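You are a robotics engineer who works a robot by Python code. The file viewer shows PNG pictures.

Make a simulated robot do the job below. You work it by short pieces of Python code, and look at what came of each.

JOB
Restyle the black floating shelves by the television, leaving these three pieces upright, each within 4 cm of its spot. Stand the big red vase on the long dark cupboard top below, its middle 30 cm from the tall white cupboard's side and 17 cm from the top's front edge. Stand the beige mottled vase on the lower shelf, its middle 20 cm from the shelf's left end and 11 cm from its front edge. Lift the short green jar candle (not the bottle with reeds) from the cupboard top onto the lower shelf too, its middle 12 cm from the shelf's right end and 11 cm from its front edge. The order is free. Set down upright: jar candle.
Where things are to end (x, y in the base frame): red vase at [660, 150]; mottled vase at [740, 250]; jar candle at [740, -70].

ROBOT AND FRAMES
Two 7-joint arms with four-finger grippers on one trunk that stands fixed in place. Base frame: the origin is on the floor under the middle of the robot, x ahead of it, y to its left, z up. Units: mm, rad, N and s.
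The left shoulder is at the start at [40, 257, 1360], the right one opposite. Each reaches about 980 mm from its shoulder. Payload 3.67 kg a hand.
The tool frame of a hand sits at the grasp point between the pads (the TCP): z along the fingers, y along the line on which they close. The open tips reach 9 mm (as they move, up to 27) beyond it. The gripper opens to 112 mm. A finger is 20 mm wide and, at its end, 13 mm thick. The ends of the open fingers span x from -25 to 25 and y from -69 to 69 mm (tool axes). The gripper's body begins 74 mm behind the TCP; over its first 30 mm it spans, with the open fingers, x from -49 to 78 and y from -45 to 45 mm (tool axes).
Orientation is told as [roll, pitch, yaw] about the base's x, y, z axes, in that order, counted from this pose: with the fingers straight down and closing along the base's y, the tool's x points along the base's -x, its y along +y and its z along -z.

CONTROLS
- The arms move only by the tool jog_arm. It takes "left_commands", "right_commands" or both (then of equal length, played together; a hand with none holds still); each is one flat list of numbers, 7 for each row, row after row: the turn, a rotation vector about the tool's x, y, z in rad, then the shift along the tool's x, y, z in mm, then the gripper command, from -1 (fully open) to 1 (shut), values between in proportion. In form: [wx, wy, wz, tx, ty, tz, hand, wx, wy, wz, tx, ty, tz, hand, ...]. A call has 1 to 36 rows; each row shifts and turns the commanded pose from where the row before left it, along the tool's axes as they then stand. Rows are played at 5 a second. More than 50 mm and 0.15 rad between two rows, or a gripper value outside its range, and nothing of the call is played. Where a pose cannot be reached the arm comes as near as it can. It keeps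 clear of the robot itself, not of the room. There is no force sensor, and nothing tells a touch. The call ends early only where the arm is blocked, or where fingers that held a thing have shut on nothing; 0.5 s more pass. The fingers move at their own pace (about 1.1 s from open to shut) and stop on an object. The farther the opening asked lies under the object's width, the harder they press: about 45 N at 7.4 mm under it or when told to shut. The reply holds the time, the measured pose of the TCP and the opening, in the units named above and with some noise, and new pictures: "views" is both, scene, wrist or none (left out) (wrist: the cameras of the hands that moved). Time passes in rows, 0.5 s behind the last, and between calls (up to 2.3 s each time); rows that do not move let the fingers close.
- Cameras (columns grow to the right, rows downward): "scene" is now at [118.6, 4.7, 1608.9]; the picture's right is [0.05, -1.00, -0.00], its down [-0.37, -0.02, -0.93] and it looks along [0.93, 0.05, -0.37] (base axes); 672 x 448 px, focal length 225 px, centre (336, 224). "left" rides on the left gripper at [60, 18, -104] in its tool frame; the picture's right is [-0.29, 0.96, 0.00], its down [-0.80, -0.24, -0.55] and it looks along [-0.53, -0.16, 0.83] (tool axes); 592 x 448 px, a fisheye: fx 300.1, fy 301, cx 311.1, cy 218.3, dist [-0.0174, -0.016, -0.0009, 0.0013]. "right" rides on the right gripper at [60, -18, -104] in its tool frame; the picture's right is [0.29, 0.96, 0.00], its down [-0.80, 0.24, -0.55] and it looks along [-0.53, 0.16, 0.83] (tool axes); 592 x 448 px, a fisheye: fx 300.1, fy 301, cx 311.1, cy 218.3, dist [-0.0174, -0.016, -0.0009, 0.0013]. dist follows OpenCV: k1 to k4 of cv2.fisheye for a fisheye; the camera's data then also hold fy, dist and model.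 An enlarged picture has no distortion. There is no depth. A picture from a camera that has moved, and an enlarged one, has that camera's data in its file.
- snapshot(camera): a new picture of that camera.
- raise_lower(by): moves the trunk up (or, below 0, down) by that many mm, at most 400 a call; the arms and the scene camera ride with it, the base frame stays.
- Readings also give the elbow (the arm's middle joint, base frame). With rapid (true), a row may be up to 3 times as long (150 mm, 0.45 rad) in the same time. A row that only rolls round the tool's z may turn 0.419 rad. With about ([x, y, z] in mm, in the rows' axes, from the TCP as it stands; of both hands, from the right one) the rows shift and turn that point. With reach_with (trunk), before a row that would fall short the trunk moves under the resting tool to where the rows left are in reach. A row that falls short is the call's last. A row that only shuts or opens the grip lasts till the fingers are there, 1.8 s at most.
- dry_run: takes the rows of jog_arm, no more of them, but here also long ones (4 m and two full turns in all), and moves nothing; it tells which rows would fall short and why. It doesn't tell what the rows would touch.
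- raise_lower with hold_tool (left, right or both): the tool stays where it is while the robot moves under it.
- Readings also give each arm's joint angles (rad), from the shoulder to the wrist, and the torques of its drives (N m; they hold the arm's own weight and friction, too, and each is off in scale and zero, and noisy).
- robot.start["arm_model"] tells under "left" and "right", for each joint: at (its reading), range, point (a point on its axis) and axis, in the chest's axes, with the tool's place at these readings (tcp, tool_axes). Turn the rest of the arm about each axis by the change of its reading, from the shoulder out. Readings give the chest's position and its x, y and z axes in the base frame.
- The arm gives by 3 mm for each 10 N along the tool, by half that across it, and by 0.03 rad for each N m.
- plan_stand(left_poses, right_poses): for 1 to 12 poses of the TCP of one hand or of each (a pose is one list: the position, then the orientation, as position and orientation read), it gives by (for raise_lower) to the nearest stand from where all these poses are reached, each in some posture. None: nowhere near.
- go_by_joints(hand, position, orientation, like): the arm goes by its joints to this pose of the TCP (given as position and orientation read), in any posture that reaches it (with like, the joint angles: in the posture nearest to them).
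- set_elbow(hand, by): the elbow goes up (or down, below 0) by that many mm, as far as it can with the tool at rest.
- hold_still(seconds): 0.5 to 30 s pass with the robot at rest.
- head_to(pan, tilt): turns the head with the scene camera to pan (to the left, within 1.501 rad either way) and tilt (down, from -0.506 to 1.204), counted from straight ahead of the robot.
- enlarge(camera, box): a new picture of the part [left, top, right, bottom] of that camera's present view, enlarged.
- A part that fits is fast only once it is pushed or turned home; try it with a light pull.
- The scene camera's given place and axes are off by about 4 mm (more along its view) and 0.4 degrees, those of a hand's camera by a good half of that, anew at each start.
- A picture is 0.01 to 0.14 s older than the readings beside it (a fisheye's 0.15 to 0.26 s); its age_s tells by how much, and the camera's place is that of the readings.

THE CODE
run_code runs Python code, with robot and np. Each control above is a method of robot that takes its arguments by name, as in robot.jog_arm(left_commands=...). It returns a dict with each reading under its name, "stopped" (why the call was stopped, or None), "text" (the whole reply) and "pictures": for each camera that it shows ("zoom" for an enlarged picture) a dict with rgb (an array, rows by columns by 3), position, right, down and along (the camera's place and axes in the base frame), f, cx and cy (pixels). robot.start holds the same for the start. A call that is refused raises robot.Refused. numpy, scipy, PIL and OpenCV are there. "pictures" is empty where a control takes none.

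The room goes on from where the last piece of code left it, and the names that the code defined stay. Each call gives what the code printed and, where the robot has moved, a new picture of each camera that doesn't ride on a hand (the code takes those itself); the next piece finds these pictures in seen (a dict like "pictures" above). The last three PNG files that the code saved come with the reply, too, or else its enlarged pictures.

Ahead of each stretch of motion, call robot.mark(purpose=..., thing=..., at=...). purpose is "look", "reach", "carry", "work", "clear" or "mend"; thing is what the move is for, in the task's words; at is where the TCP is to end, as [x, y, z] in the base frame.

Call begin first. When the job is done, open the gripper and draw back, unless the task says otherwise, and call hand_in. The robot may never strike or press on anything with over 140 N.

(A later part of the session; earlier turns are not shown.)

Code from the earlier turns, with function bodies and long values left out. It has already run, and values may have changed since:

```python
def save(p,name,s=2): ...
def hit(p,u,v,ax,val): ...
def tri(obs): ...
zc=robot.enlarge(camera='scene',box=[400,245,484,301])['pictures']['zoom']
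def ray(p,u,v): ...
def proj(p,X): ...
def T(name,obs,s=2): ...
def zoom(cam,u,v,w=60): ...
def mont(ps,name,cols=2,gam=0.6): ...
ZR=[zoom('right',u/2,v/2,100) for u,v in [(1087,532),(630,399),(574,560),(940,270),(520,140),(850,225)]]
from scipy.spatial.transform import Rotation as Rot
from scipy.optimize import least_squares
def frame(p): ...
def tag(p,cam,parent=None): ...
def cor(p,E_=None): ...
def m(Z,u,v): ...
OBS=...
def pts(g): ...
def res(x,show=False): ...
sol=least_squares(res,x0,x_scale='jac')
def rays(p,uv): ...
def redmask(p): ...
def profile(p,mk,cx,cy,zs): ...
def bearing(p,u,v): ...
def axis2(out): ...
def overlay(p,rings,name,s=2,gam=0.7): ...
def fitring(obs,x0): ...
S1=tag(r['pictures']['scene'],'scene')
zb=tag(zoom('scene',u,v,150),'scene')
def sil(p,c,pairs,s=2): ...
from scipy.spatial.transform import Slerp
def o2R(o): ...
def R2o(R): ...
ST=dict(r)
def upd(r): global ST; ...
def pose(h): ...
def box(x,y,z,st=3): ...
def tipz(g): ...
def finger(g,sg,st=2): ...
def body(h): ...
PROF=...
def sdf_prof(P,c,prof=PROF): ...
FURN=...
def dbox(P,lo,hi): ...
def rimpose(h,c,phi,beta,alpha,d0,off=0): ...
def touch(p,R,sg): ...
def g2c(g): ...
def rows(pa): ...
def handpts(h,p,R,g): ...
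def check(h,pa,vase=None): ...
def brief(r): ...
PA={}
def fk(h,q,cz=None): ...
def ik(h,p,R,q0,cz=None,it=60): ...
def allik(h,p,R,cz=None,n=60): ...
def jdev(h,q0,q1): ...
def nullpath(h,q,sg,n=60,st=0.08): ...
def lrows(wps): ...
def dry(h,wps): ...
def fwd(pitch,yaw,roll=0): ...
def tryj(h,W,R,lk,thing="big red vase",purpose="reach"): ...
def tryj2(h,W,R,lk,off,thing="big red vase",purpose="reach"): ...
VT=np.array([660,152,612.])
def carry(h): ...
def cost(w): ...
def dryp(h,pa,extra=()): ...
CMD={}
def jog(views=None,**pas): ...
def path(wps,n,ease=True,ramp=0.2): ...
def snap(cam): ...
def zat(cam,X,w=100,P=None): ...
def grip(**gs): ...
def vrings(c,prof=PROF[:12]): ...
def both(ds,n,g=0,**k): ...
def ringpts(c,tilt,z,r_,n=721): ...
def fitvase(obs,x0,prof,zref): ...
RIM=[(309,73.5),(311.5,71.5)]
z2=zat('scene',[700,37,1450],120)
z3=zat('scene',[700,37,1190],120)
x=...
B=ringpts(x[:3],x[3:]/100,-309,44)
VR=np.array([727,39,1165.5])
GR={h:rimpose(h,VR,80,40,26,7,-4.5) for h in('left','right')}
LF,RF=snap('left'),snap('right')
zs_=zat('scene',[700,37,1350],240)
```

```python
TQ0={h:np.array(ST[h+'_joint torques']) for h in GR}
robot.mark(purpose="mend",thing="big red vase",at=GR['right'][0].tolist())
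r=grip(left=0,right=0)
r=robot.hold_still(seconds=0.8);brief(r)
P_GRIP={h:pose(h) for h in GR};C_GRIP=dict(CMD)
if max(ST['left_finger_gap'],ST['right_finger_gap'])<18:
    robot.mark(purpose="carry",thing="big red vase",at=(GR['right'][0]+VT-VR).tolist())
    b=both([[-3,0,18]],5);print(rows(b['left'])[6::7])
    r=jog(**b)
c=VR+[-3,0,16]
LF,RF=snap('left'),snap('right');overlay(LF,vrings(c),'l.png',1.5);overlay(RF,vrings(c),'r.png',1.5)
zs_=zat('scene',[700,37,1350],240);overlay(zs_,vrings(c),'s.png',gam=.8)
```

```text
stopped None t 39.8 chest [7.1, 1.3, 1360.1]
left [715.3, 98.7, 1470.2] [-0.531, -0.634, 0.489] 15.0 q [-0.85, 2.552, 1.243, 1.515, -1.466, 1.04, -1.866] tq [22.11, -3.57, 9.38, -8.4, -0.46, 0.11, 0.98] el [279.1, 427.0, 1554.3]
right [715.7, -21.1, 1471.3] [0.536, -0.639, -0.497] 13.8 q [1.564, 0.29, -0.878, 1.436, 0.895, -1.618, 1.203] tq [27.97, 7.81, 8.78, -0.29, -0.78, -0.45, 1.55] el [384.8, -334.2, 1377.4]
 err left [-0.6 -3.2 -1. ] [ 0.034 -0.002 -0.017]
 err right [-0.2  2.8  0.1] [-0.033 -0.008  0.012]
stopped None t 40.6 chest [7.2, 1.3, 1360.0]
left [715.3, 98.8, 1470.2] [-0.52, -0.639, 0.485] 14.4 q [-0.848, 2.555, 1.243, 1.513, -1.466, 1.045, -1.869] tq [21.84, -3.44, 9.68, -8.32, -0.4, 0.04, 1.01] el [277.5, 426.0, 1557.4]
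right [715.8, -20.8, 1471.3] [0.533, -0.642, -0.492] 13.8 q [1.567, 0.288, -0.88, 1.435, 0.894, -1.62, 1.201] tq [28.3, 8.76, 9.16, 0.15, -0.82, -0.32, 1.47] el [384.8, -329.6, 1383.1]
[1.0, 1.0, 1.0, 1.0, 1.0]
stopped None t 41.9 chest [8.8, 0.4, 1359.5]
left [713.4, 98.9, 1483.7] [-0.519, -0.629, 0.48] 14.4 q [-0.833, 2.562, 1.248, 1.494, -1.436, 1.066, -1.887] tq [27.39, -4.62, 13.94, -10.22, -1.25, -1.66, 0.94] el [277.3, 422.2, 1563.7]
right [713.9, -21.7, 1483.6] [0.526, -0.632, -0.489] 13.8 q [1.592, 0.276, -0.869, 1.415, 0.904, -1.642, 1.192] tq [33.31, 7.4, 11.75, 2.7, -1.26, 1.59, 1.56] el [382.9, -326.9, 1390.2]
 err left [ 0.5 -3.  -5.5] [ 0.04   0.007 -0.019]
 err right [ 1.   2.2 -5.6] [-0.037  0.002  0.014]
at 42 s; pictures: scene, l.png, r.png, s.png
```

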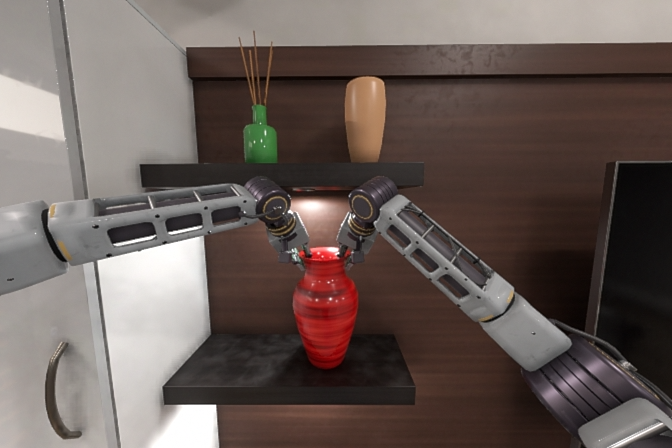

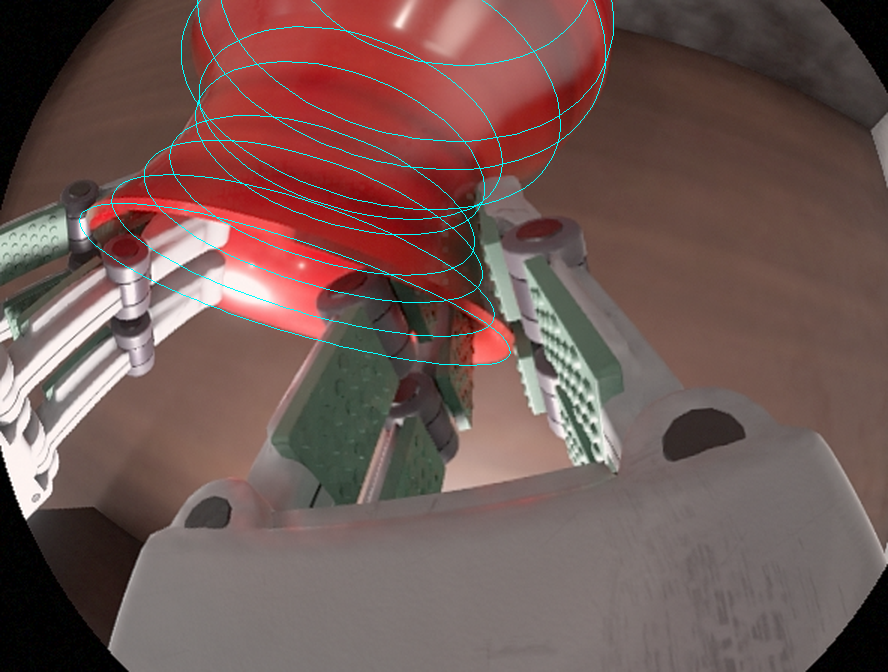

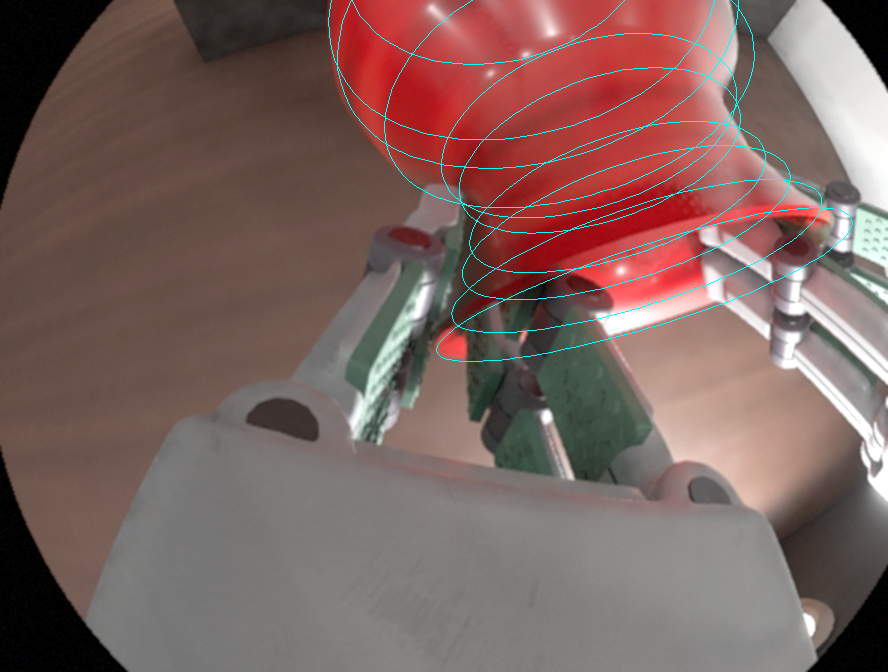

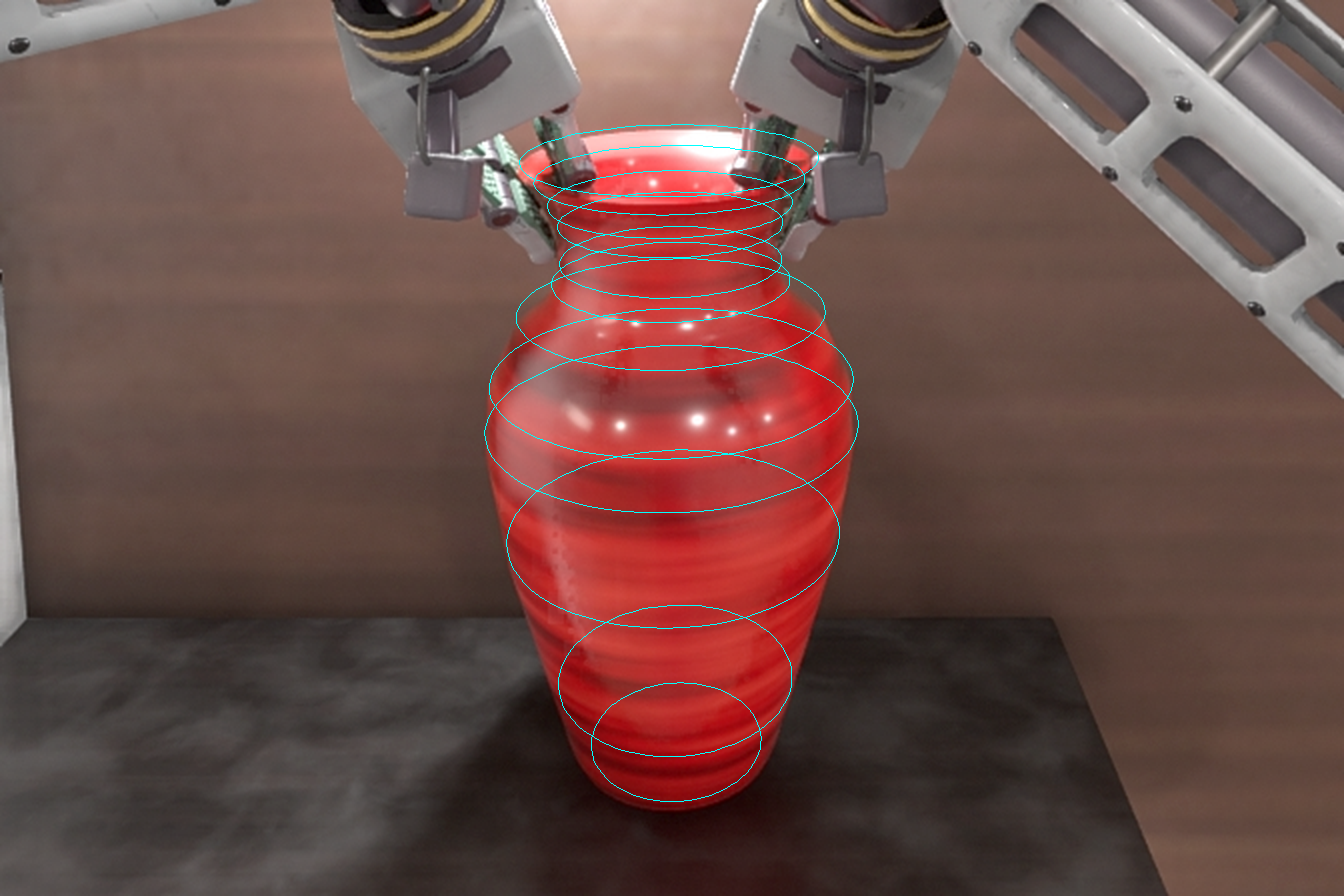

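```python
VT=np.array([660,153,612.])
def cw(d): return {h:(C_GRIP[h][0]+np.array(d),C_GRIP[h][1],0) for h in GR}
def bpath(ds,n,**k): return {h:path([CMD[h]]+[cw(d)[h] for d in ds],n,**k) for h in GR}
D=VT-VR;print(D)
for tr in (400,480):
    b=bpath([[-40,15,28],[-175,70,28],[-215,95,10],[-215,D[1],D[2]+tr+40]],18)
    print(tr,robot.dry_run(**{h+'_commands':lrows(b[h]+[cw(D+[-10,0,tr+25])[h],cw(D+[0,0,tr-8])[h]]) for h in GR})['text'])
    for h in GR:
        q=np.array(ST[h+'_joint angles'])
        for w in b[h]+[cw(D+[0,0,tr-8])[h]]: q,e=ik(h,w[0],w[1],q)
        print(h,q,e,fk(h,q)[2][3].round())
```

```text
[ -67.   114.  -553.5]
400 every row is in reach
left [-0.871  2.103  1.029  1.999 -1.764  0.848 -1.726] 2.1730168781457754e-05 [ 211.  546. 1477.]
right [ 1.363  0.235 -1.105  1.683  0.712 -1.531  1.563] 2.041147765318421e-05 [ 389. -310. 1301.]
480 every row is in reach
left [-0.8    2.133  1.122  1.917 -1.595  0.964 -1.835] 1.9100835877677174e-05 [ 207.  539. 1497.]
right [ 1.473  0.177 -1.019  1.602  0.786 -1.618  1.502] 1.8358938072246044e-05 [ 395. -291. 1342.]
at 42 s; pictures: scene
```

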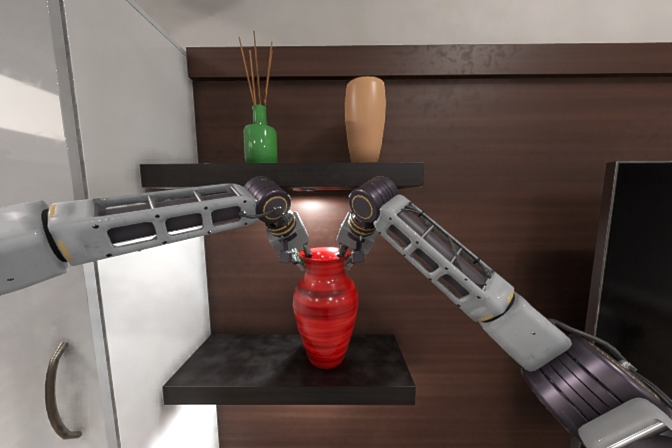

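```python
robot.mark(purpose="carry",thing="big red vase",at=(C_GRIP['right'][0]+D).tolist())
b=bpath([[-40,15,30],[-175,70,30],[-217,95,8],[-217,D[1],D[2]+400+50]],20)
r=jog(**b)
c=VR+[-217,D[1],D[2]+400+45]
LF,RF=snap('left'),snap('right');overlay(LF,vrings(c),'l.png',1.5);overlay(RF,vrings(c),'r.png',1.5)
zs_=snap('scene');overlay(zs_,vrings(c),'s.png',gam=.8)
```

```text
stopped None t 46.3 chest [6.2, 2.5, 1357.6]
left [498.5, 215.2, 1362.4] [-0.523, -0.631, 0.478] 14.4 q [-0.644, 1.845, 1.126, 2.381, -1.662, 1.154, -1.688] tq [15.11, 3.11, 12.81, -11.06, -2.3, 0.1, 0.99] el [123.8, 587.3, 1447.1]
right [498.7, 93.3, 1362.9] [0.528, -0.636, -0.493] 13.8 q [1.67, 0.311, -1.239, 2.025, 1.011, -1.698, 1.904] tq [25.91, 9.36, 12.14, -3.95, -1.37, -1.96, 1.4] el [381.1, -334.5, 1399.7]
 err left [-0.4 -0.7 -5.3] [ 0.039  0.004 -0.023]
 err right [-0.2  3.2 -4.8] [-0.037 -0.002  0.011]
at 46 s; pictures: scene, l.png, r.png, s.png
```

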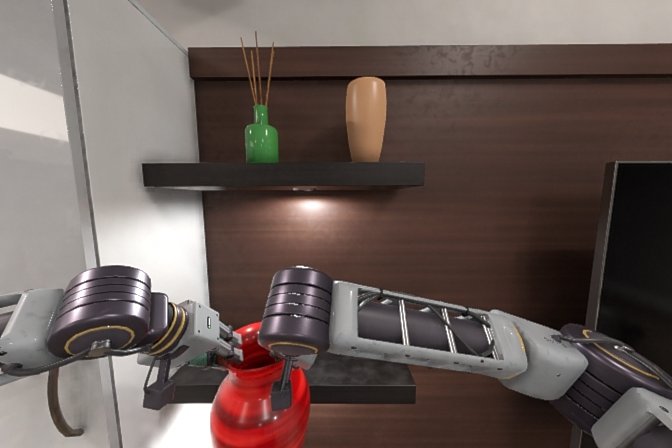

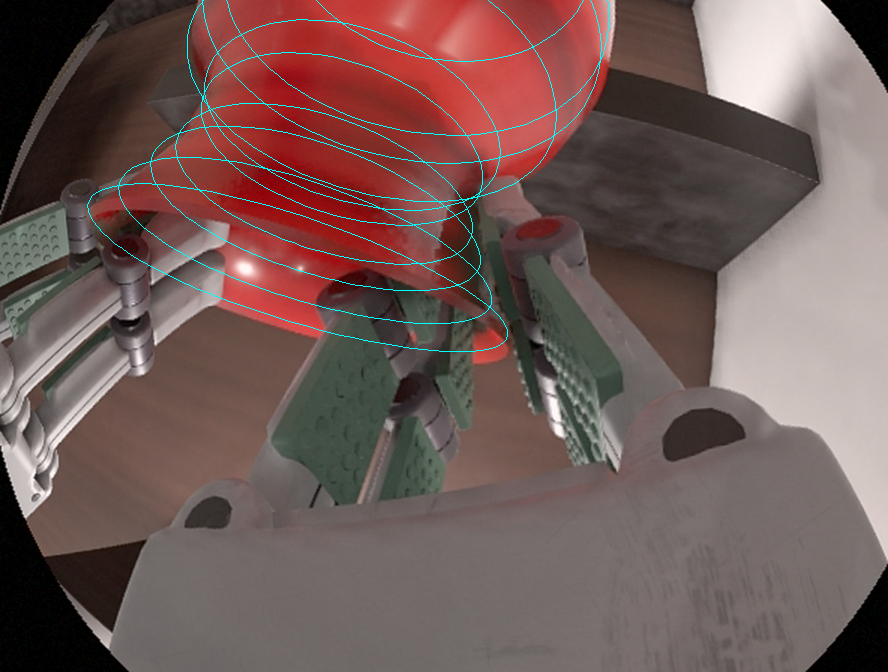

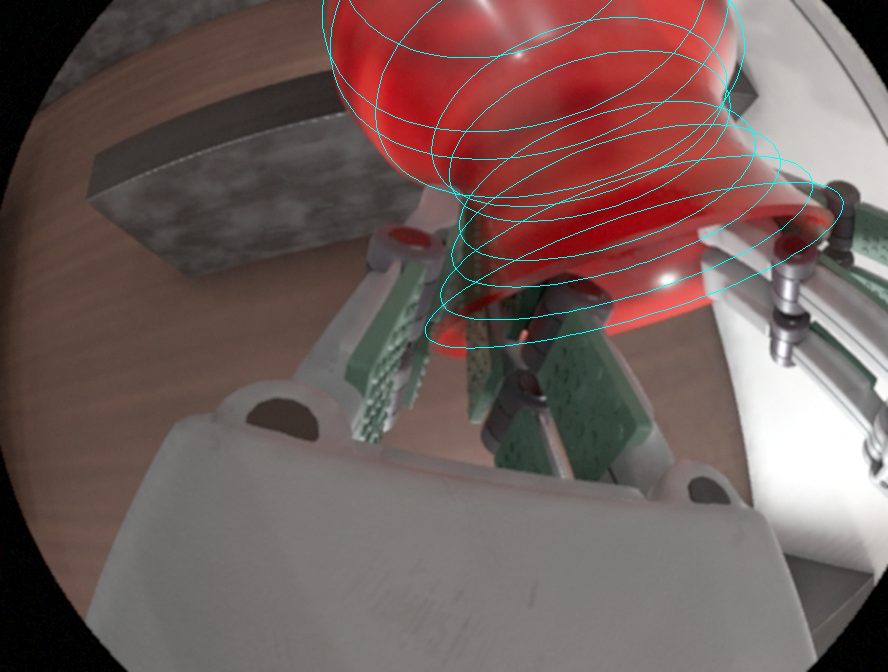

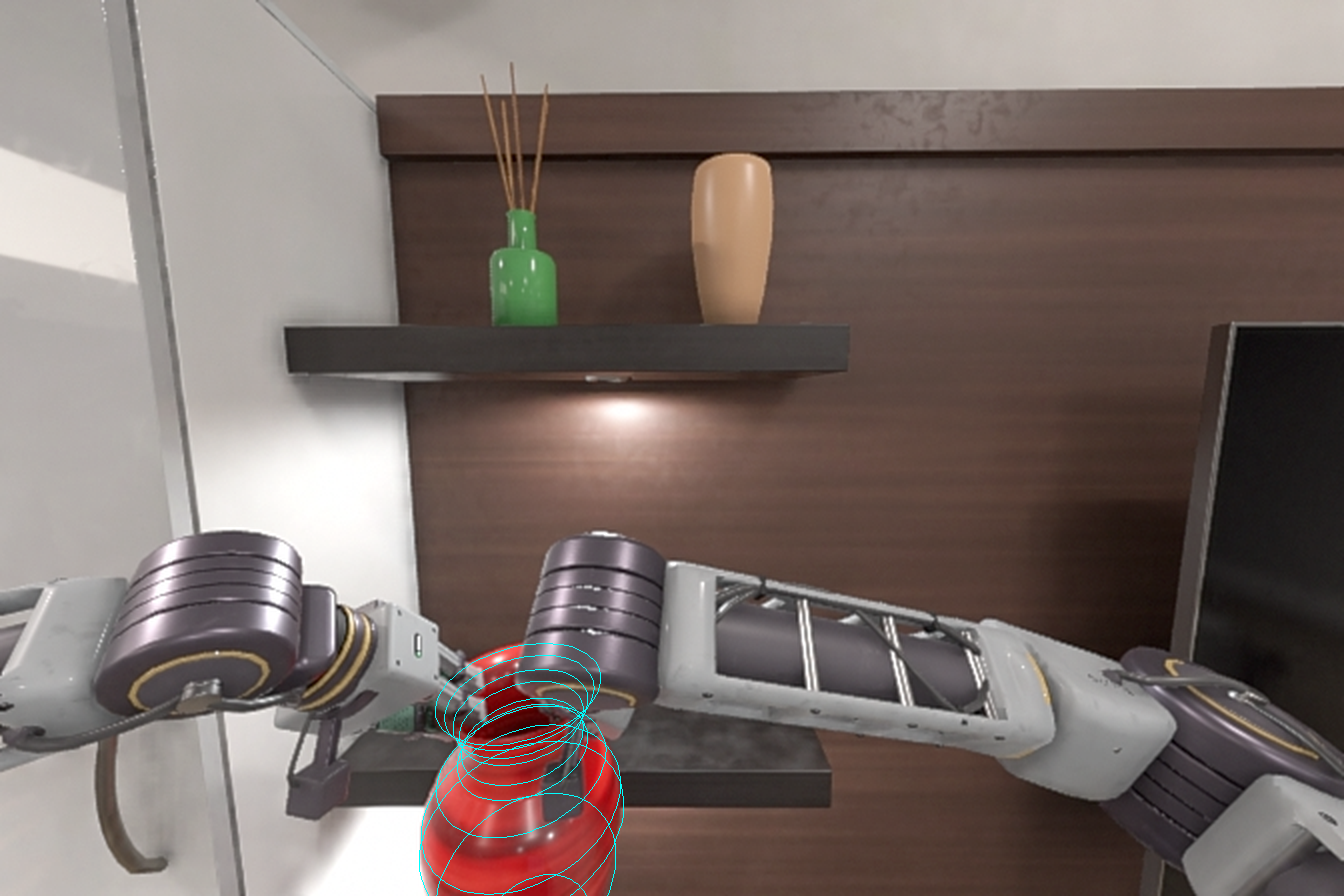

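```python
zbA=zat('scene',[730,-67,1850],150)
robot.mark(purpose="carry",thing="big red vase",at=(C_GRIP['right'][0]+D).tolist())
r=robot.raise_lower(by=-400);brief(r)
for h in GR: CMD[h]=(CMD[h][0]+[0,0,-400],CMD[h][1],0);print(pose(h)[0]-CMD[h][0])
r=robot.head_to(pan=0.0,tilt=0.55);upd(r);S2=tag(r['pictures']['scene'],'scene')
c=VR+(pose('left')[0]+pose('right')[0]-P_GRIP['left'][0]-P_GRIP['right'][0])/2;print(c)
overlay(S2,vrings(c)+[(660,153,612,44),(543,-454,612,40),(543,-454,703,40)],'s.png',gam=.8)
ZT=[zat('scene',X,100) for X in([490,454,612],[857,454,612],[543,-454,660],c)];mont(ZT,'m.png')
```

```text
stopped None t 51.6 chest [4.0, 1.6, 958.1]
left [496.8, 213.7, 962.3] [-0.52, -0.631, 0.479] 14.4 q [-0.675, 1.841, 1.152, 2.381, -1.672, 1.157, -1.686] tq [15.02, 2.99, 12.7, -10.31, -2.31, 0.0, 1.04] el [127.1, 589.0, 1047.3]
right [498.6, 92.6, 962.0] [0.527, -0.637, -0.489] 13.8 q [1.662, 0.312, -1.239, 2.023, 1.005, -1.696, 1.899] tq [25.95, 9.51, 12.06, -4.05, -1.56, -1.84, 1.5] el [385.8, -333.3, 1002.2]
[-2.106 -2.216 -5.381]
[-0.306  2.516 -5.681]
[509.5  152.75 656.4 ]
m.png 672 448
at 53 s; pictures: scene, s.png, m.png
```

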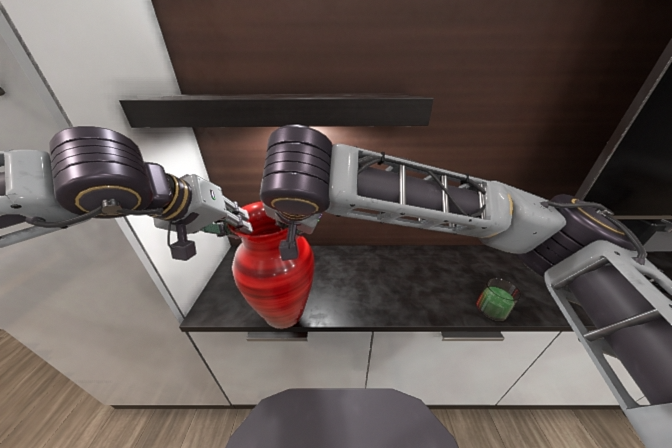

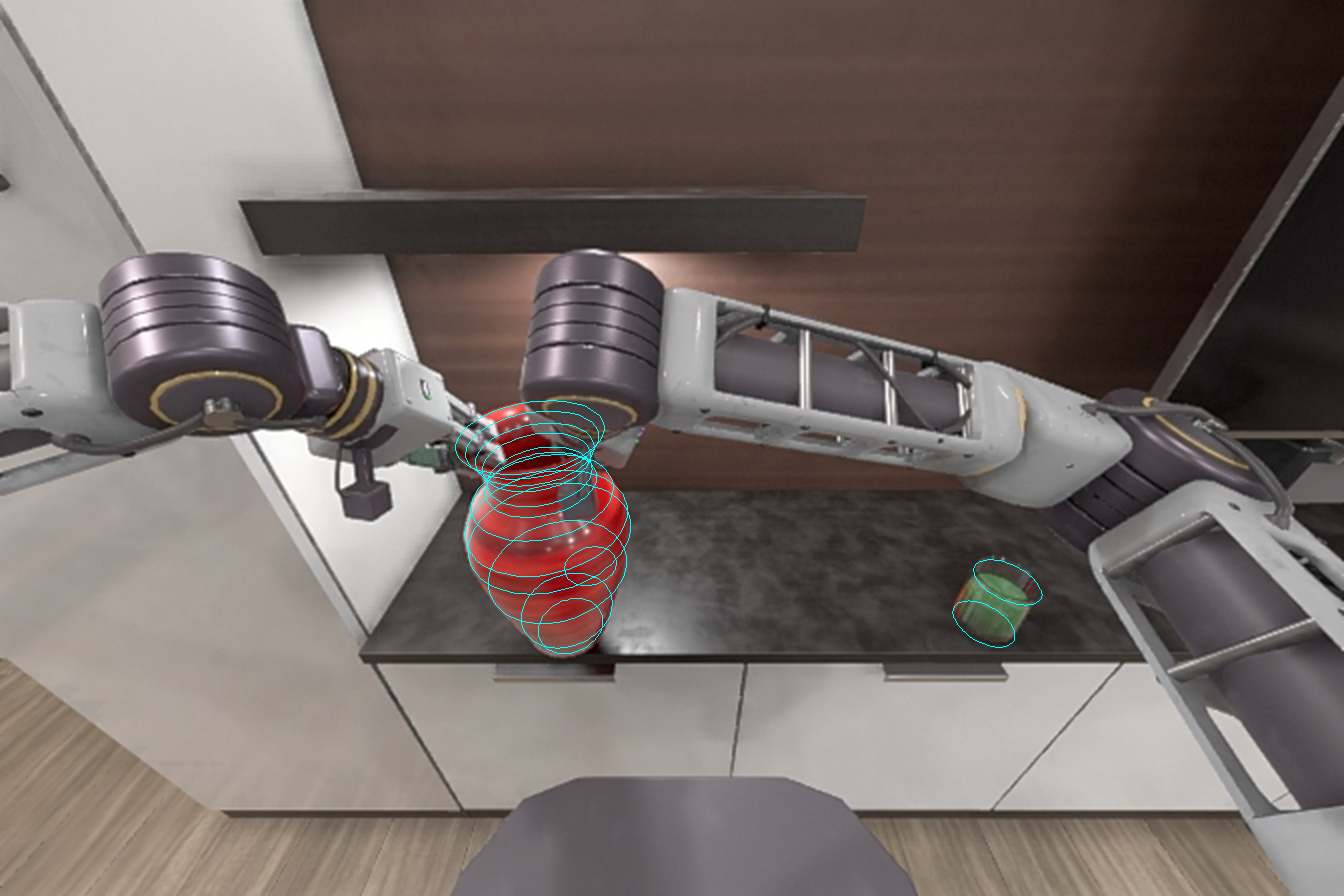

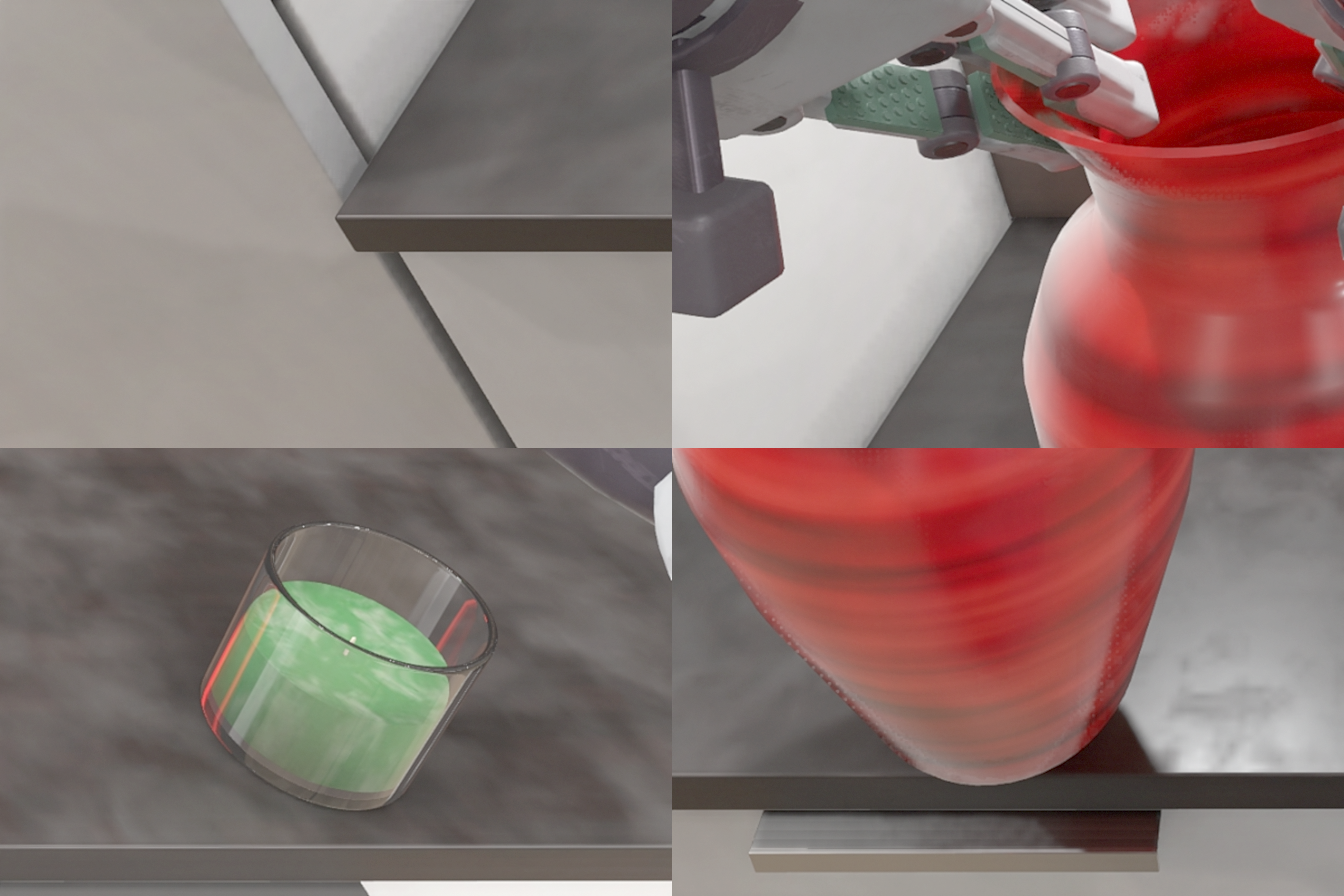

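```python
for k,uv in {'tFL':(336,217),'tBL':(1011,218),'wick':(349,646),'h1L':(750,853),'h1R':(1159,851)}.items(): OBS[k].append(m(ZT,*uv))
sol=least_squares(res,sol.x,x_scale='jac');res(sol.x,True);print(sol.x)
E={'scene':sol.x[:6],'left':sol.x[6:12],'right':sol.x[12:18]}
cand=fitring([(zc,np.array([(525,138),(672,272),(590,344),(433,212),(490,306),(625,182),(460,158)])/1.5),
 (ZR[4],np.array([(139,1545),(205,1477),(288,1575),(230,1641),(165,1612),(262,1508)])-[0,1184]),
 (ZT[2],np.array([(268,555),(325,521),(497,635),(440,673),(340,641),(420,549)])-[0,448])],[545,-455,700,45])
x=fitvase([(ZT[1],np.array([(990,68),(1060,139),(1190,159),(1300,142)])-[672,0],RIM),(ZT[1],np.array([(1023,360),(1058,235),(1036,440)])-[672,0],None),
 (ZT[3],np.array([(980,785),(910,762),(1118,708),(1080,752),(1190,480),(700,530),(790,650),(1160,590)])-[672,448],None)],c+[0,0,309],PROF[:12],309)
B=ringpts(x[:3],x[3:]/100,-309,44);print(B.mean(0),B[:,2].min(),B[:,2].max())
```

```text
sFL [ 629.544  447.649 1172.859] [[-0.3, 0.2], [-0.4, 0.1], [0.7, 0.8], [-1.3, -0.7]]
sFLb [ 629.544  447.649 1122.245] [[0.5, -0.7], [0.2, 0.1], [-1.7, -0.3]]
sBL [ 848.159  447.756 1172.859] [[0.5, 0.8], [-0.4, 0.3], [0.3, 0.3], [-0.3, -0.2]]
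sFR [ 629.857 -187.524 1172.859] [[0.4, 0.0], [0.1, -0.9], [0.8, 0.4]]
sFRb [ 629.857 -187.524 1122.245] [[-0.4, -0.7], [0.5, 0.3], [-0.3, 0.9]]
sBR [ 848.472 -187.416 1172.859] [[0.4, 0.4], [-0.2, 0.7], [-0.5, -0.3]]
tFL [486.345 447.578 628.99 ] [[-0.7, -0.1], [0.9, -0.4], [0.4, 0.3], [-0.5, -0.6]]
tBL [848.159 447.756 628.99 ] [[0.0, 1.3], [0.3, -0.2], [-0.2, -0.7], [1.3, 0.7]]
wick [ 541.397 -448.819  685.25 ] [[-0.5, -0.2], [0.7, -0.4], [-0.2, -0.1], [0.5, -0.1]]
h1L [470.175 260.92  599.075] [[-0.6, -0.5], [0.0, -0.2], [-0.4, -1.5], [-0.0, 0.1]]
h1R [470.258  91.032 599.075] [[-0.0, 0.2], [-0.7, 0.4], [0.1, 0.0], [-0.4, 1.1]]
h2L [ 470.443 -283.968  599.075] [[0.2, -1.4], [-1.3, 0.1], [0.6, 1.3]]
h2R [ 470.527 -453.427  599.075] [[-0.3, -0.7], [0.5, 0.4], [-0.3, -0.6]]
[  -0.009   -0.008    0.005   -5.18    -5.632   -8.747    0.002   -0.001
    0.001   -3.417    1.788    1.126   -0.002    0.001   -0.       2.233
    0.703   -6.509  629.764  848.379  447.338 -187.834 1172.859 1122.245
  486.566  628.99     0.     541.175 -449.085  685.25   470.303  599.075
  260.688   90.801 -284.2   -453.659]
[ 539.719 -447.123  719.487   39.687] [-0.2 -0.2 -0.  -0.1  2.2  0.9  0.9 -1.1 -1.6 -1.3 -0.3  0.2  0.4 -0.3
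 -0.4  1.2 -0.6  0.4  0.1]
pos [514.361 155.955 964.105] tilt deg [-0.621  1.462] [-0.4  1.1 -0.6 -0.4 -0.9  0.4  0.5  0.9 -0.6 -1.6 -0.1  1.  -0.4  0.6
  0.5]
[506.538 152.606 655.222] 654.003533910464 656.4432194804555
at 53 s; pictures: none, as the robot has not moved
```

```python
FURN.update({'upper':([630,-188,1665],[848,448,1716]),'lower':([630,-188,1122],[848,448,1173]),'top':([468,-2500,0],[848,448,629]),'white':([497,448,0],[900,1000,2200]),'wall':([848,-2500,0],[900,454,2200])})
Rt=Rot.from_euler('y',-0.8,degrees=True).as_matrix()
d=np.array([658-510,149-154,-29.])
b={h:path([CMD[h],(CMD[h][0]+d*[0.85,0.85,0.3],Rt@CMD[h][1],0),(CMD[h][0]+d,Rt@CMD[h][1],0)],11) for h in GR}
for h in GR: check(h,b[h])
robot.mark(purpose="carry",thing="big red vase",at=(b['right'][-1][0]+[0,0,-10]).tolist())
r=jog(**b)
def load(): return ST['left_joint torques'][0]+ST['right_joint torques'][0],ST['right_joint torques'][5]-ST['left_joint torques'][5],np.mean([pose(h)[0][2]-CMD[h][0][2] for h in GR])
print(load())
c=VR+(pose('left')[0]+pose('right')[0]-P_GRIP['left'][0]-P_GRIP['right'][0])/2;print(c,c[2]-VR[2])
z3=zat('scene',[658,149,650],100);mont([z3],'s2.png',cols=1)
```

```text
left {'upper': 529, 'lower': 55, 'top': 269, 'white': 139, 'wall': 163, 'tv': 903, 'handle': 170}
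right {'upper': 529, 'lower': 55, 'top': 269, 'white': 318, 'wall': 163, 'tv': 733, 'handle': 355}
stopped None t 55.5 chest [6.0, 0.3, 957.2]
left [646.9, 206.8, 932.4] [-0.527, -0.641, 0.483] 14.4 q [-0.812, 2.142, 1.026, 1.986, -1.712, 0.885, -1.766] tq [23.63, 1.82, 15.85, -10.0, -1.37, -1.17, 1.0] el [207.1, 536.8, 1091.9]
right [646.6, 86.3, 931.8] [0.536, -0.645, -0.498] 13.8 q [1.599, 0.302, -1.297, 1.679, 0.909, -1.443, 1.646] tq [31.2, 5.22, 13.34, -1.18, -1.1, 0.08, 1.26] el [385.5, -333.0, 980.3]
 err left [-0.  -4.1 -6.3] [ 0.041  0.008 -0.02 ]
 err right [-0.3  1.2 -6.9] [-0.036  0.001  0.011]
(54.83, 1.25, np.float64(-6.581111836456728))
[658.2  146.55 626.85] -538.6500000000001
s2.png 672 448
at 55 s; pictures: scene, s2.png
```

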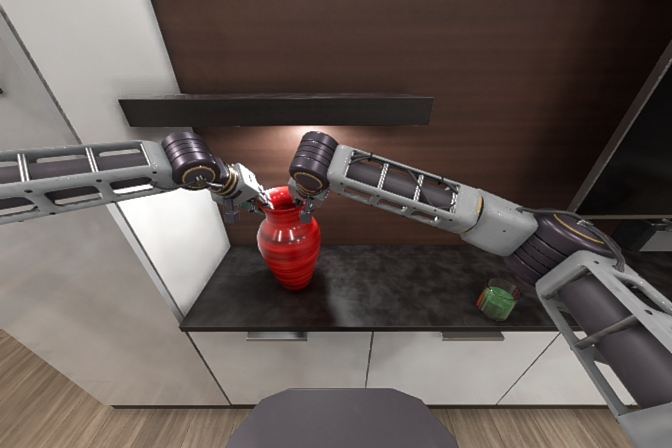

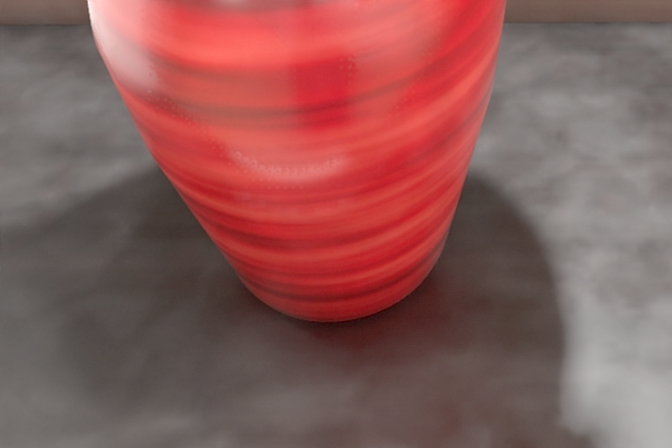

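```python
L0_=load()
for i,dz in enumerate((8,3,3,3,3)):
    r=jog(**both([[0,0,-dz]],3 if i==0 else 1));l=load();print('dload',np.array(l)-L0_)
    if L0_[0]-l[0]>8: break
z3=zat('scene',[658,149,650],100);z4=zat('scene',[658,149,780],200);mont([z3,z4],'s2.png')
```

```text
stopped None t 56.3 chest [4.8, 1.1, 957.4]
left [645.7, 208.3, 926.7] [-0.53, -0.648, 0.484] 14.4 q [-0.815, 2.138, 1.018, 1.993, -1.73, 0.874, -1.756] tq [19.92, 2.04, 13.05, -8.91, -0.84, -0.46, 1.03] el [204.7, 536.0, 1092.6]
right [645.3, 87.3, 928.4] [0.538, -0.651, -0.499] 13.8 q [1.59, 0.304, -1.3, 1.684, 0.897, -1.44, 1.651] tq [26.32, 4.62, 10.63, -0.92, -0.28, -0.23, 1.29] el [387.1, -331.7, 970.7]
 err left [-1.2 -2.6 -4. ] [ 0.042  0.    -0.021]
 err right [-1.6  2.2 -2.3] [-0.038 -0.005  0.011]
dload [-8.59 -1.02  3.45]
s2.png 672 448
at 56 s; pictures: scene, s2.png
```

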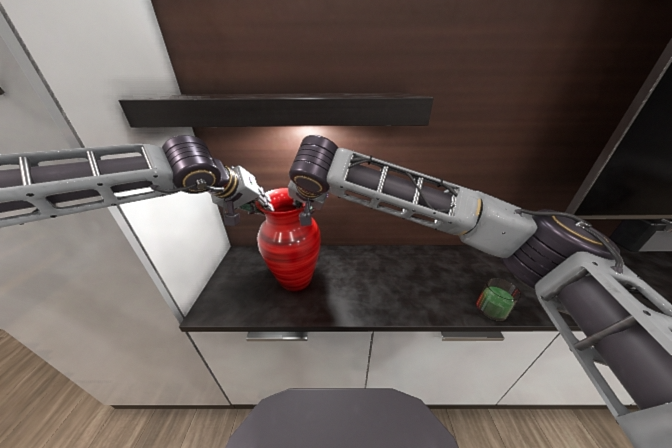

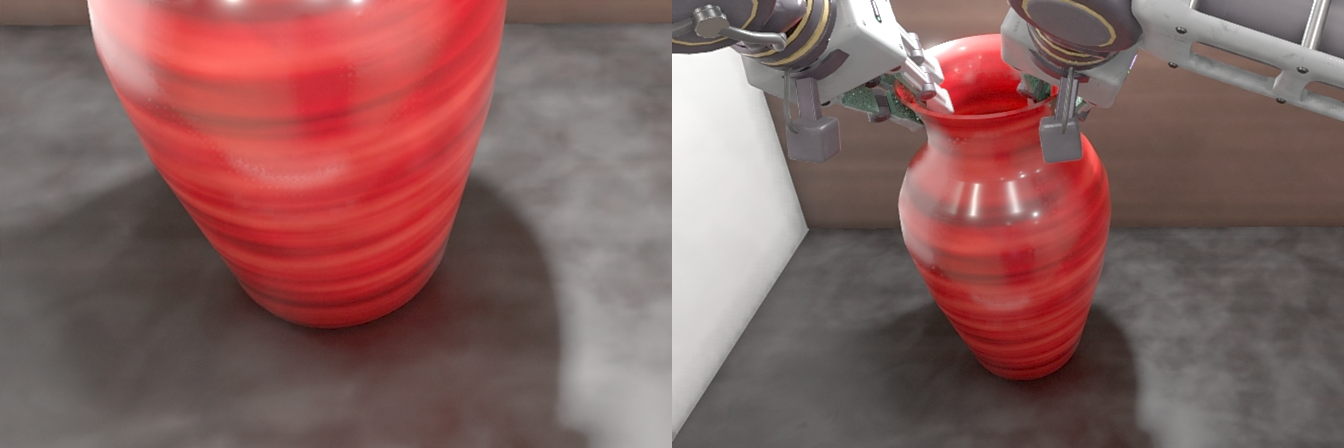

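```python
b=both([[0,0,-2.5]],1)
for h in GR: b[h]=b[h]+[(b[h][-1][0],b[h][-1][1],38)]
robot.mark(purpose="clear",thing="big red vase",at=b['right'][-1][0].tolist())
r=jog(**b)
c=VR+(pose('left')[0]+pose('right')[0]-P_GRIP['left'][0]-P_GRIP['right'][0])/2;print(c);VRED=c.copy()
LF,RF=snap('left'),snap('right');overlay(LF,vrings(c),'l.png',1.5);overlay(RF,vrings(c),'r.png',1.5)
z4=zat('scene',[658,149,780],200);overlay(z4,vrings(c),'s.png',1.5)
print('upper',hit(cor(zb),604,360,0,629.8),hit(cor(S1),423,186,0,629.8))
CC=np.array([539.7,-447.2,629.]);RC=fwd(32,0);GC=CC+[-1,0,56]
def outw(h):
    s=1 if h=='left' else -1;p,R,_=CMD[h]
    return [CMD[h],(p+[-24,8*s,27],R,40),(p+[-58,20*s,48],R,40)]
pl=path(outw('left'),5,ease=False);pr_=path(outw('right'),5,ease=False)
pr_=pr_+path([pr_[-1],(np.array([490,-60,960.]),Slerp([0,1],Rot.from_matrix([CMD['right'][1],RC]))(0.2).as_matrix(),60),(np.array([440,-360,810.]),RC,112),(GC-RC[:,2]*105,RC,112)],20,ramp=0.15)[1:]
pl=pl+path([pl[-1],(np.array([400,370,1030.]),CMD['left'][1],40)],14)[1:];pl+=[pl[-1]]*(len(pr_)-len(pl))
check('left',pl,c);check('right',pr_,c)
print(robot.dry_run(left_commands=rows(pl+[pl[-1]]*3),right_commands=rows(pr_+path([pr_[-1],(GC,RC,112)],3,ease=False)[1:]))['text'])
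q=np.array(ST['right_joint angles'])
for w in pr_+[(GC,RC)]: q,e=ik('right',w[0],w[1],q)
print(q,fk('right',q)[2][3])
```

```text
stopped None t 57.2 chest [4.5, 1.2, 957.3]
left [646.9, 212.7, 924.6] [-0.574, -0.625, 0.527] 37.3 q [-0.822, 2.121, 1.018, 1.993, -1.728, 0.853, -1.733] tq [18.47, 5.77, 13.69, -4.3, -0.71, -1.1, 0.06] el [202.1, 542.0, 1085.6]
right [645.8, 84.5, 924.8] [0.576, -0.634, -0.528] 37.8 q [1.574, 0.319, -1.293, 1.7, 0.888, -1.422, 1.674] tq [27.83, 0.97, 10.89, 1.08, -0.66, 1.03, 0.3] el [382.8, -335.8, 967.5]
 err left [-0.   1.8 -3.6] [-0.     0.003 -0.004]
 err right [-1.1 -0.6 -3.4] [-0.003 -0.005  0.004]
[657.8  148.6  619.45]
upper [ 629.8   -187.936 1719.516] [ 629.8   -190.194 1669.174]
left {'upper': 524, 'lower': 61, 'top': 252, 'white': 73, 'wall': 160, 'tv': 891, 'handle': 78, 'red': [9, 10, 10, 14, 15, 24, 28, 37, 53, 71, 90, 110, 129, 149, 169, 189, 208, 228, 241, 246, 246, 246, 246, 246, 246, 246]}
right {'upper': 523, 'lower': 61, 'top': 89, 'white': 318, 'wall': 160, 'tv': 338, 'handle': 372, 'red': [10, 11, 11, 15, 15, 24, 29, 41, 66, 95, 125, 154, 181, 208, 235, 262, 286, 308, 330, 353, 376, 400, 424, 447, 461, 468]}
right hand would fall short: row 14, 15, 16, 17, 18, 19, 20, 21, 22, 23, 24, 25 (row 14: joint 4 at its end (1 is at the shoulder); short by 25.0 mm and 0.035 rad; another posture of the arm reaches the last pose; with reach_with the robot looks for a place from which the rows are in reach)
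[ 1.056  1.719 -1.524  2.211  0.185 -0.499  1.416] [  23.985 -607.459  970.123]
at 57 s; pictures: scene, l.png, r.png, s.png
```

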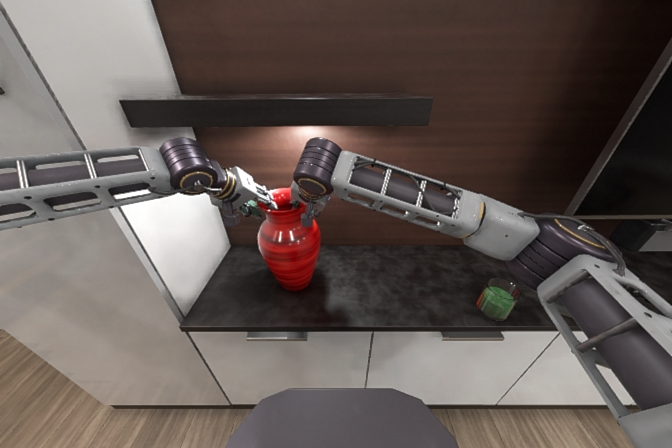

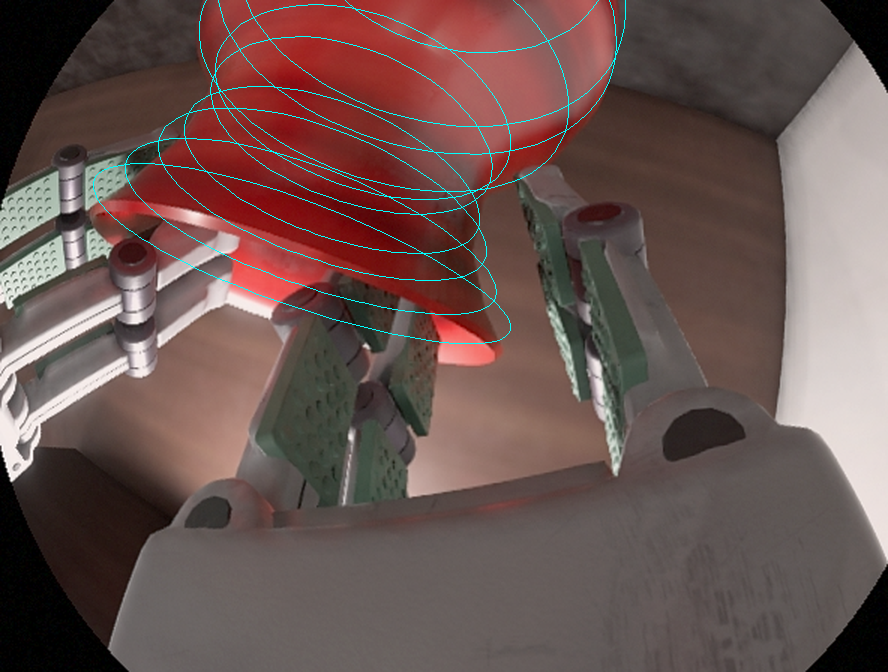

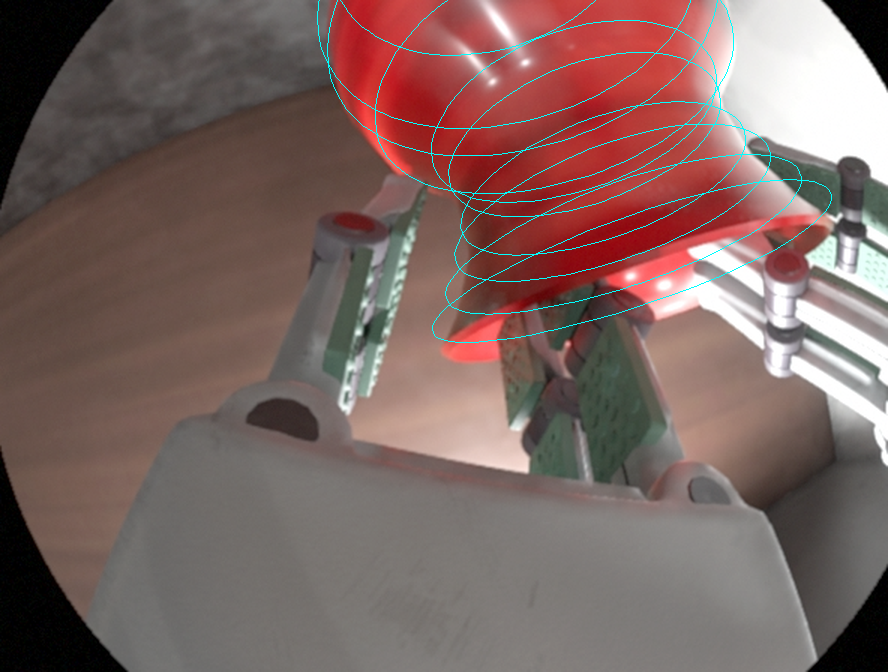

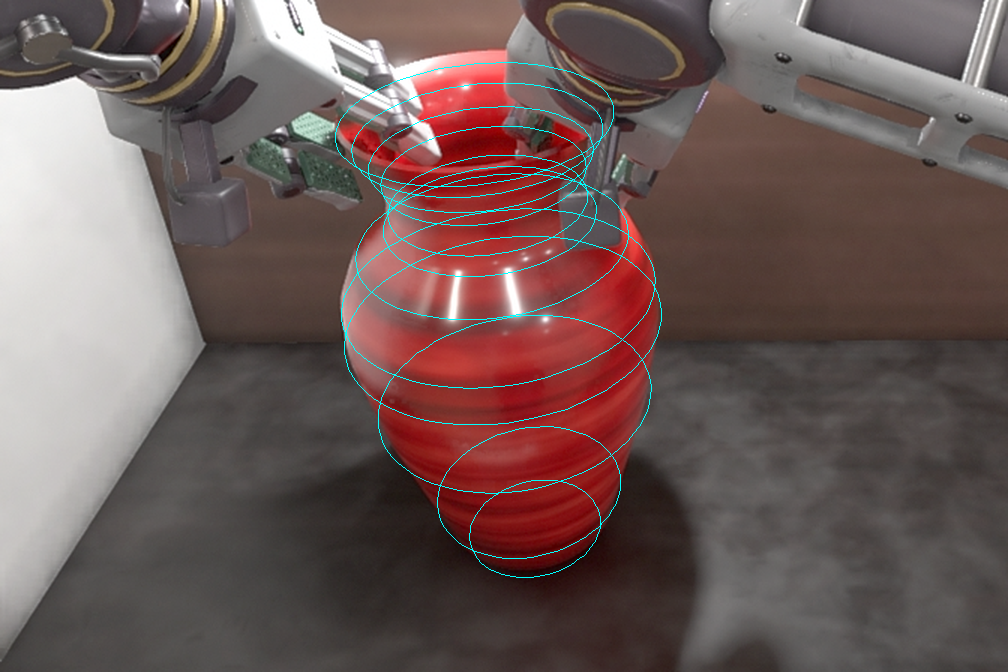

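```python
FURN['upper']=([630,-188,1669],[848,448,1720])
VRED=np.array([660,148.5,627.])
def outw(h):
    s=1 if h=='left' else -1;p,R=pose(h)
    return [(p,R,38),(p+[-20,7*s,33],R,40),(p+[-56,20*s,57],R,40)]
CT=np.array([740,-68,1173.]);BV=np.array([730,-67,1720.]);BT=np.array([740,248,1173.])
def rest(pitch,yaw):
    Z=np.array([0,0,-400.]);RC=fwd(pitch,yaw);RP=fwd(pitch,yaw+20);RB=fwd(0,15);RB2=fwd(0,30)
    return [(GC,RC,112),(GC+[0,0,60],RC,0),(np.array([560,-330,1290.])+Z,RC,0),(CT+[0,0,80]+Z,RP,0),(CT+[0,0,50]+Z,RP,0),(np.array([600,-90,1350.])+Z,RP,0),(np.array([560,-110,1750.])+Z,RB,0),(BV+[0,0,130]+Z,RB,0),(BV+[0,0,160]+Z,RB,0),(np.array([540,0,1880.])+Z,RB,0),(np.array([540,150,1400.])+Z,RB2,0),(BT+[0,0,125]+Z,RB2,0)]
OPT={}
for pitch,yaw in[(35,-10),(35,-25),(45,0),(45,-15),(45,-30),(55,-15)]:
    RC=fwd(pitch,yaw);sl=Slerp([0,1],Rot.from_matrix([pose('right')[1],RC]))
    pr_=path(outw('right'),5,ease=False);hd=RC[:,2]*[1,1,0]/np.cos(np.radians(pitch))
    pr_=pr_+path([pr_[-1],(np.array([545,-40,975.]),sl(0.15).as_matrix(),60),(np.array([525,-340,860.]),sl(.9).as_matrix(),112),(GC-hd*45+[0,0,85],RC,112)],18,ramp=0.15)[1:]
    q=np.array(ST['right_joint angles'])
    for w in pr_+[(GC,RC)]: q,e=ik('right',w[0],w[1],q)
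    OPT[pitch,yaw]=pr_
    print(pitch,yaw,q,fk('right',q)[2][3].round(),robot.dry_run(right_commands=lrows(pr_+rest(pitch,yaw)))['text'][:200])
```

```text
35 -10 [ 1.167  1.663 -1.595  2.245  0.277 -0.746  1.438] [  40. -608.  958.] every row is in reach
35 -25 [ 1.164  1.549 -1.576  2.257  0.26  -1.085  1.624] [  77. -606.  943.] every row is in reach
45 0 [ 1.141  1.68  -1.474  2.174  0.8   -0.651  0.898] [  36. -608.  964.] every row is in reach
45 -15 [ 1.154  1.608 -1.479  2.214  0.61  -0.908  1.263] [  59. -608.  954.] every row is in reach
45 -30 [ 1.185  1.503 -1.493  2.21   0.551 -1.184  1.515] [  93. -604.  940.] every row is in reach
55 -15 [ 1.156  1.564 -1.395  2.144  0.9   -1.01   1.062] [  74. -606.  950.] every row is in reach
at 57 s; pictures: scene
```

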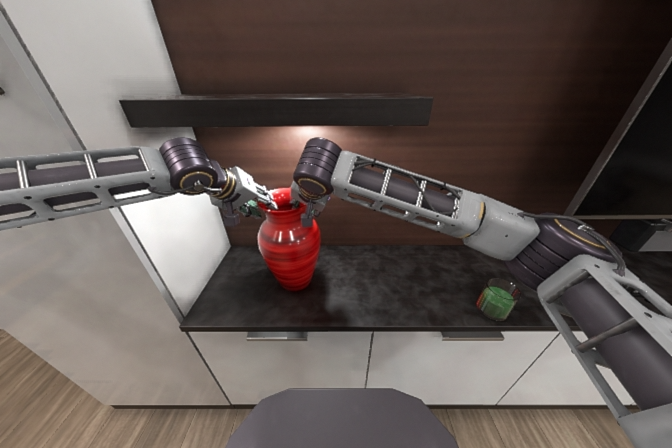

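```python
RC=fwd(35,-10);pr_=OPT[35,-10]
pl=path(outw('left'),5,ease=False)
pl=pl+path([pl[-1],(np.array([400,360,1030.]),pl[-1][1],40)],13)[1:];pl+=[pl[-1]]*(len(pr_)-len(pl))
check('left',pl[:9],VRED);check('right',pr_,VRED)
robot.mark(purpose="clear",thing="big red vase",at=pr_[5][0].tolist())
r=jog(left=pl[:6],right=pr_[:6])
if r['stopped'] is None:
    robot.mark(purpose="reach",thing="jar candle",at=GC.tolist())
    r=jog(left=pl[5:],right=pr_[5:])
zc2=zat('right',CC+[0,0,50],220);overlay(zc2,[(CC[0],CC[1],629,39.7),(CC[0],CC[1],719.5,39.7)],'r.png',1.5)
z4=zat('scene',[658,149,780],200);overlay(z4,vrings(VRED),'s.png',1.5)
```

```text
left {'upper': 521, 'lower': 57, 'top': 249, 'white': 103, 'wall': 160, 'tv': 892, 'handle': 135, 'red': [5, 10, 13, 14, 13, 23, 27, 38, 56]}
right {'upper': 523, 'lower': 58, 'top': 115, 'white': 319, 'wall': 161, 'tv': 315, 'handle': 372, 'red': [5, 10, 13, 13, 13, 23, 28, 41, 68, 97, 125, 154, 183, 214, 241, 265, 290, 317, 343, 371, 398, 424, 440, 446]}
stopped None t 58.8 chest [4.5, 1.2, 957.5]
left [590.5, 231.3, 981.0] [-0.581, -0.63, 0.53] 40.8 q [-0.665, 1.984, 1.04, 2.112, -1.627, 0.99, -1.792] tq [15.84, 8.69, 12.83, -5.1, -0.56, -0.98, 0.0] el [155.7, 568.7, 1079.6]
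right [590.6, 65.4, 981.9] [0.574, -0.631, -0.527] 40.4 q [1.642, 0.375, -1.215, 1.845, 0.984, -1.557, 1.714] tq [26.97, 0.22, 10.28, -1.13, -0.54, 0.74, 0.25] el [376.0, -355.7, 994.5]
 err left [-0.4 -1.4 -0.6] [-0.002 -0.007 -0.001]
 err right [0.8 0.9 0.1] [ 0.     0.003 -0.   ]
stopped None t 63.7 chest [1.7, 0.2, 955.9]
left [401.6, 356.8, 1030.9] [-0.581, -0.63, 0.53] 40.8 q [-0.398, 1.339, 1.262, 2.391, -1.407, 1.534, -2.105] tq [6.83, 13.79, 8.57, -3.41, -0.35, -1.23, 0.08] el [29.0, 604.1, 906.3]
right [494.8, -438.5, 769.7] [0.012, -0.959, -0.182] 111.4 q [1.223, 1.866, -1.445, 2.45, 0.562, -0.803, 1.248] tq [10.06, 6.71, 8.86, 1.49, -0.54, 0.55, 0.33] el [-26.2, -600.2, 985.3]
 err left [ 1.6 -3.2  0.9] [-0.002 -0.007 -0.001]
 err right [ 0.4  0.9 -0.3] [ 0.007 -0.     0.002]
at 64 s; pictures: scene, r.png, s.png
```

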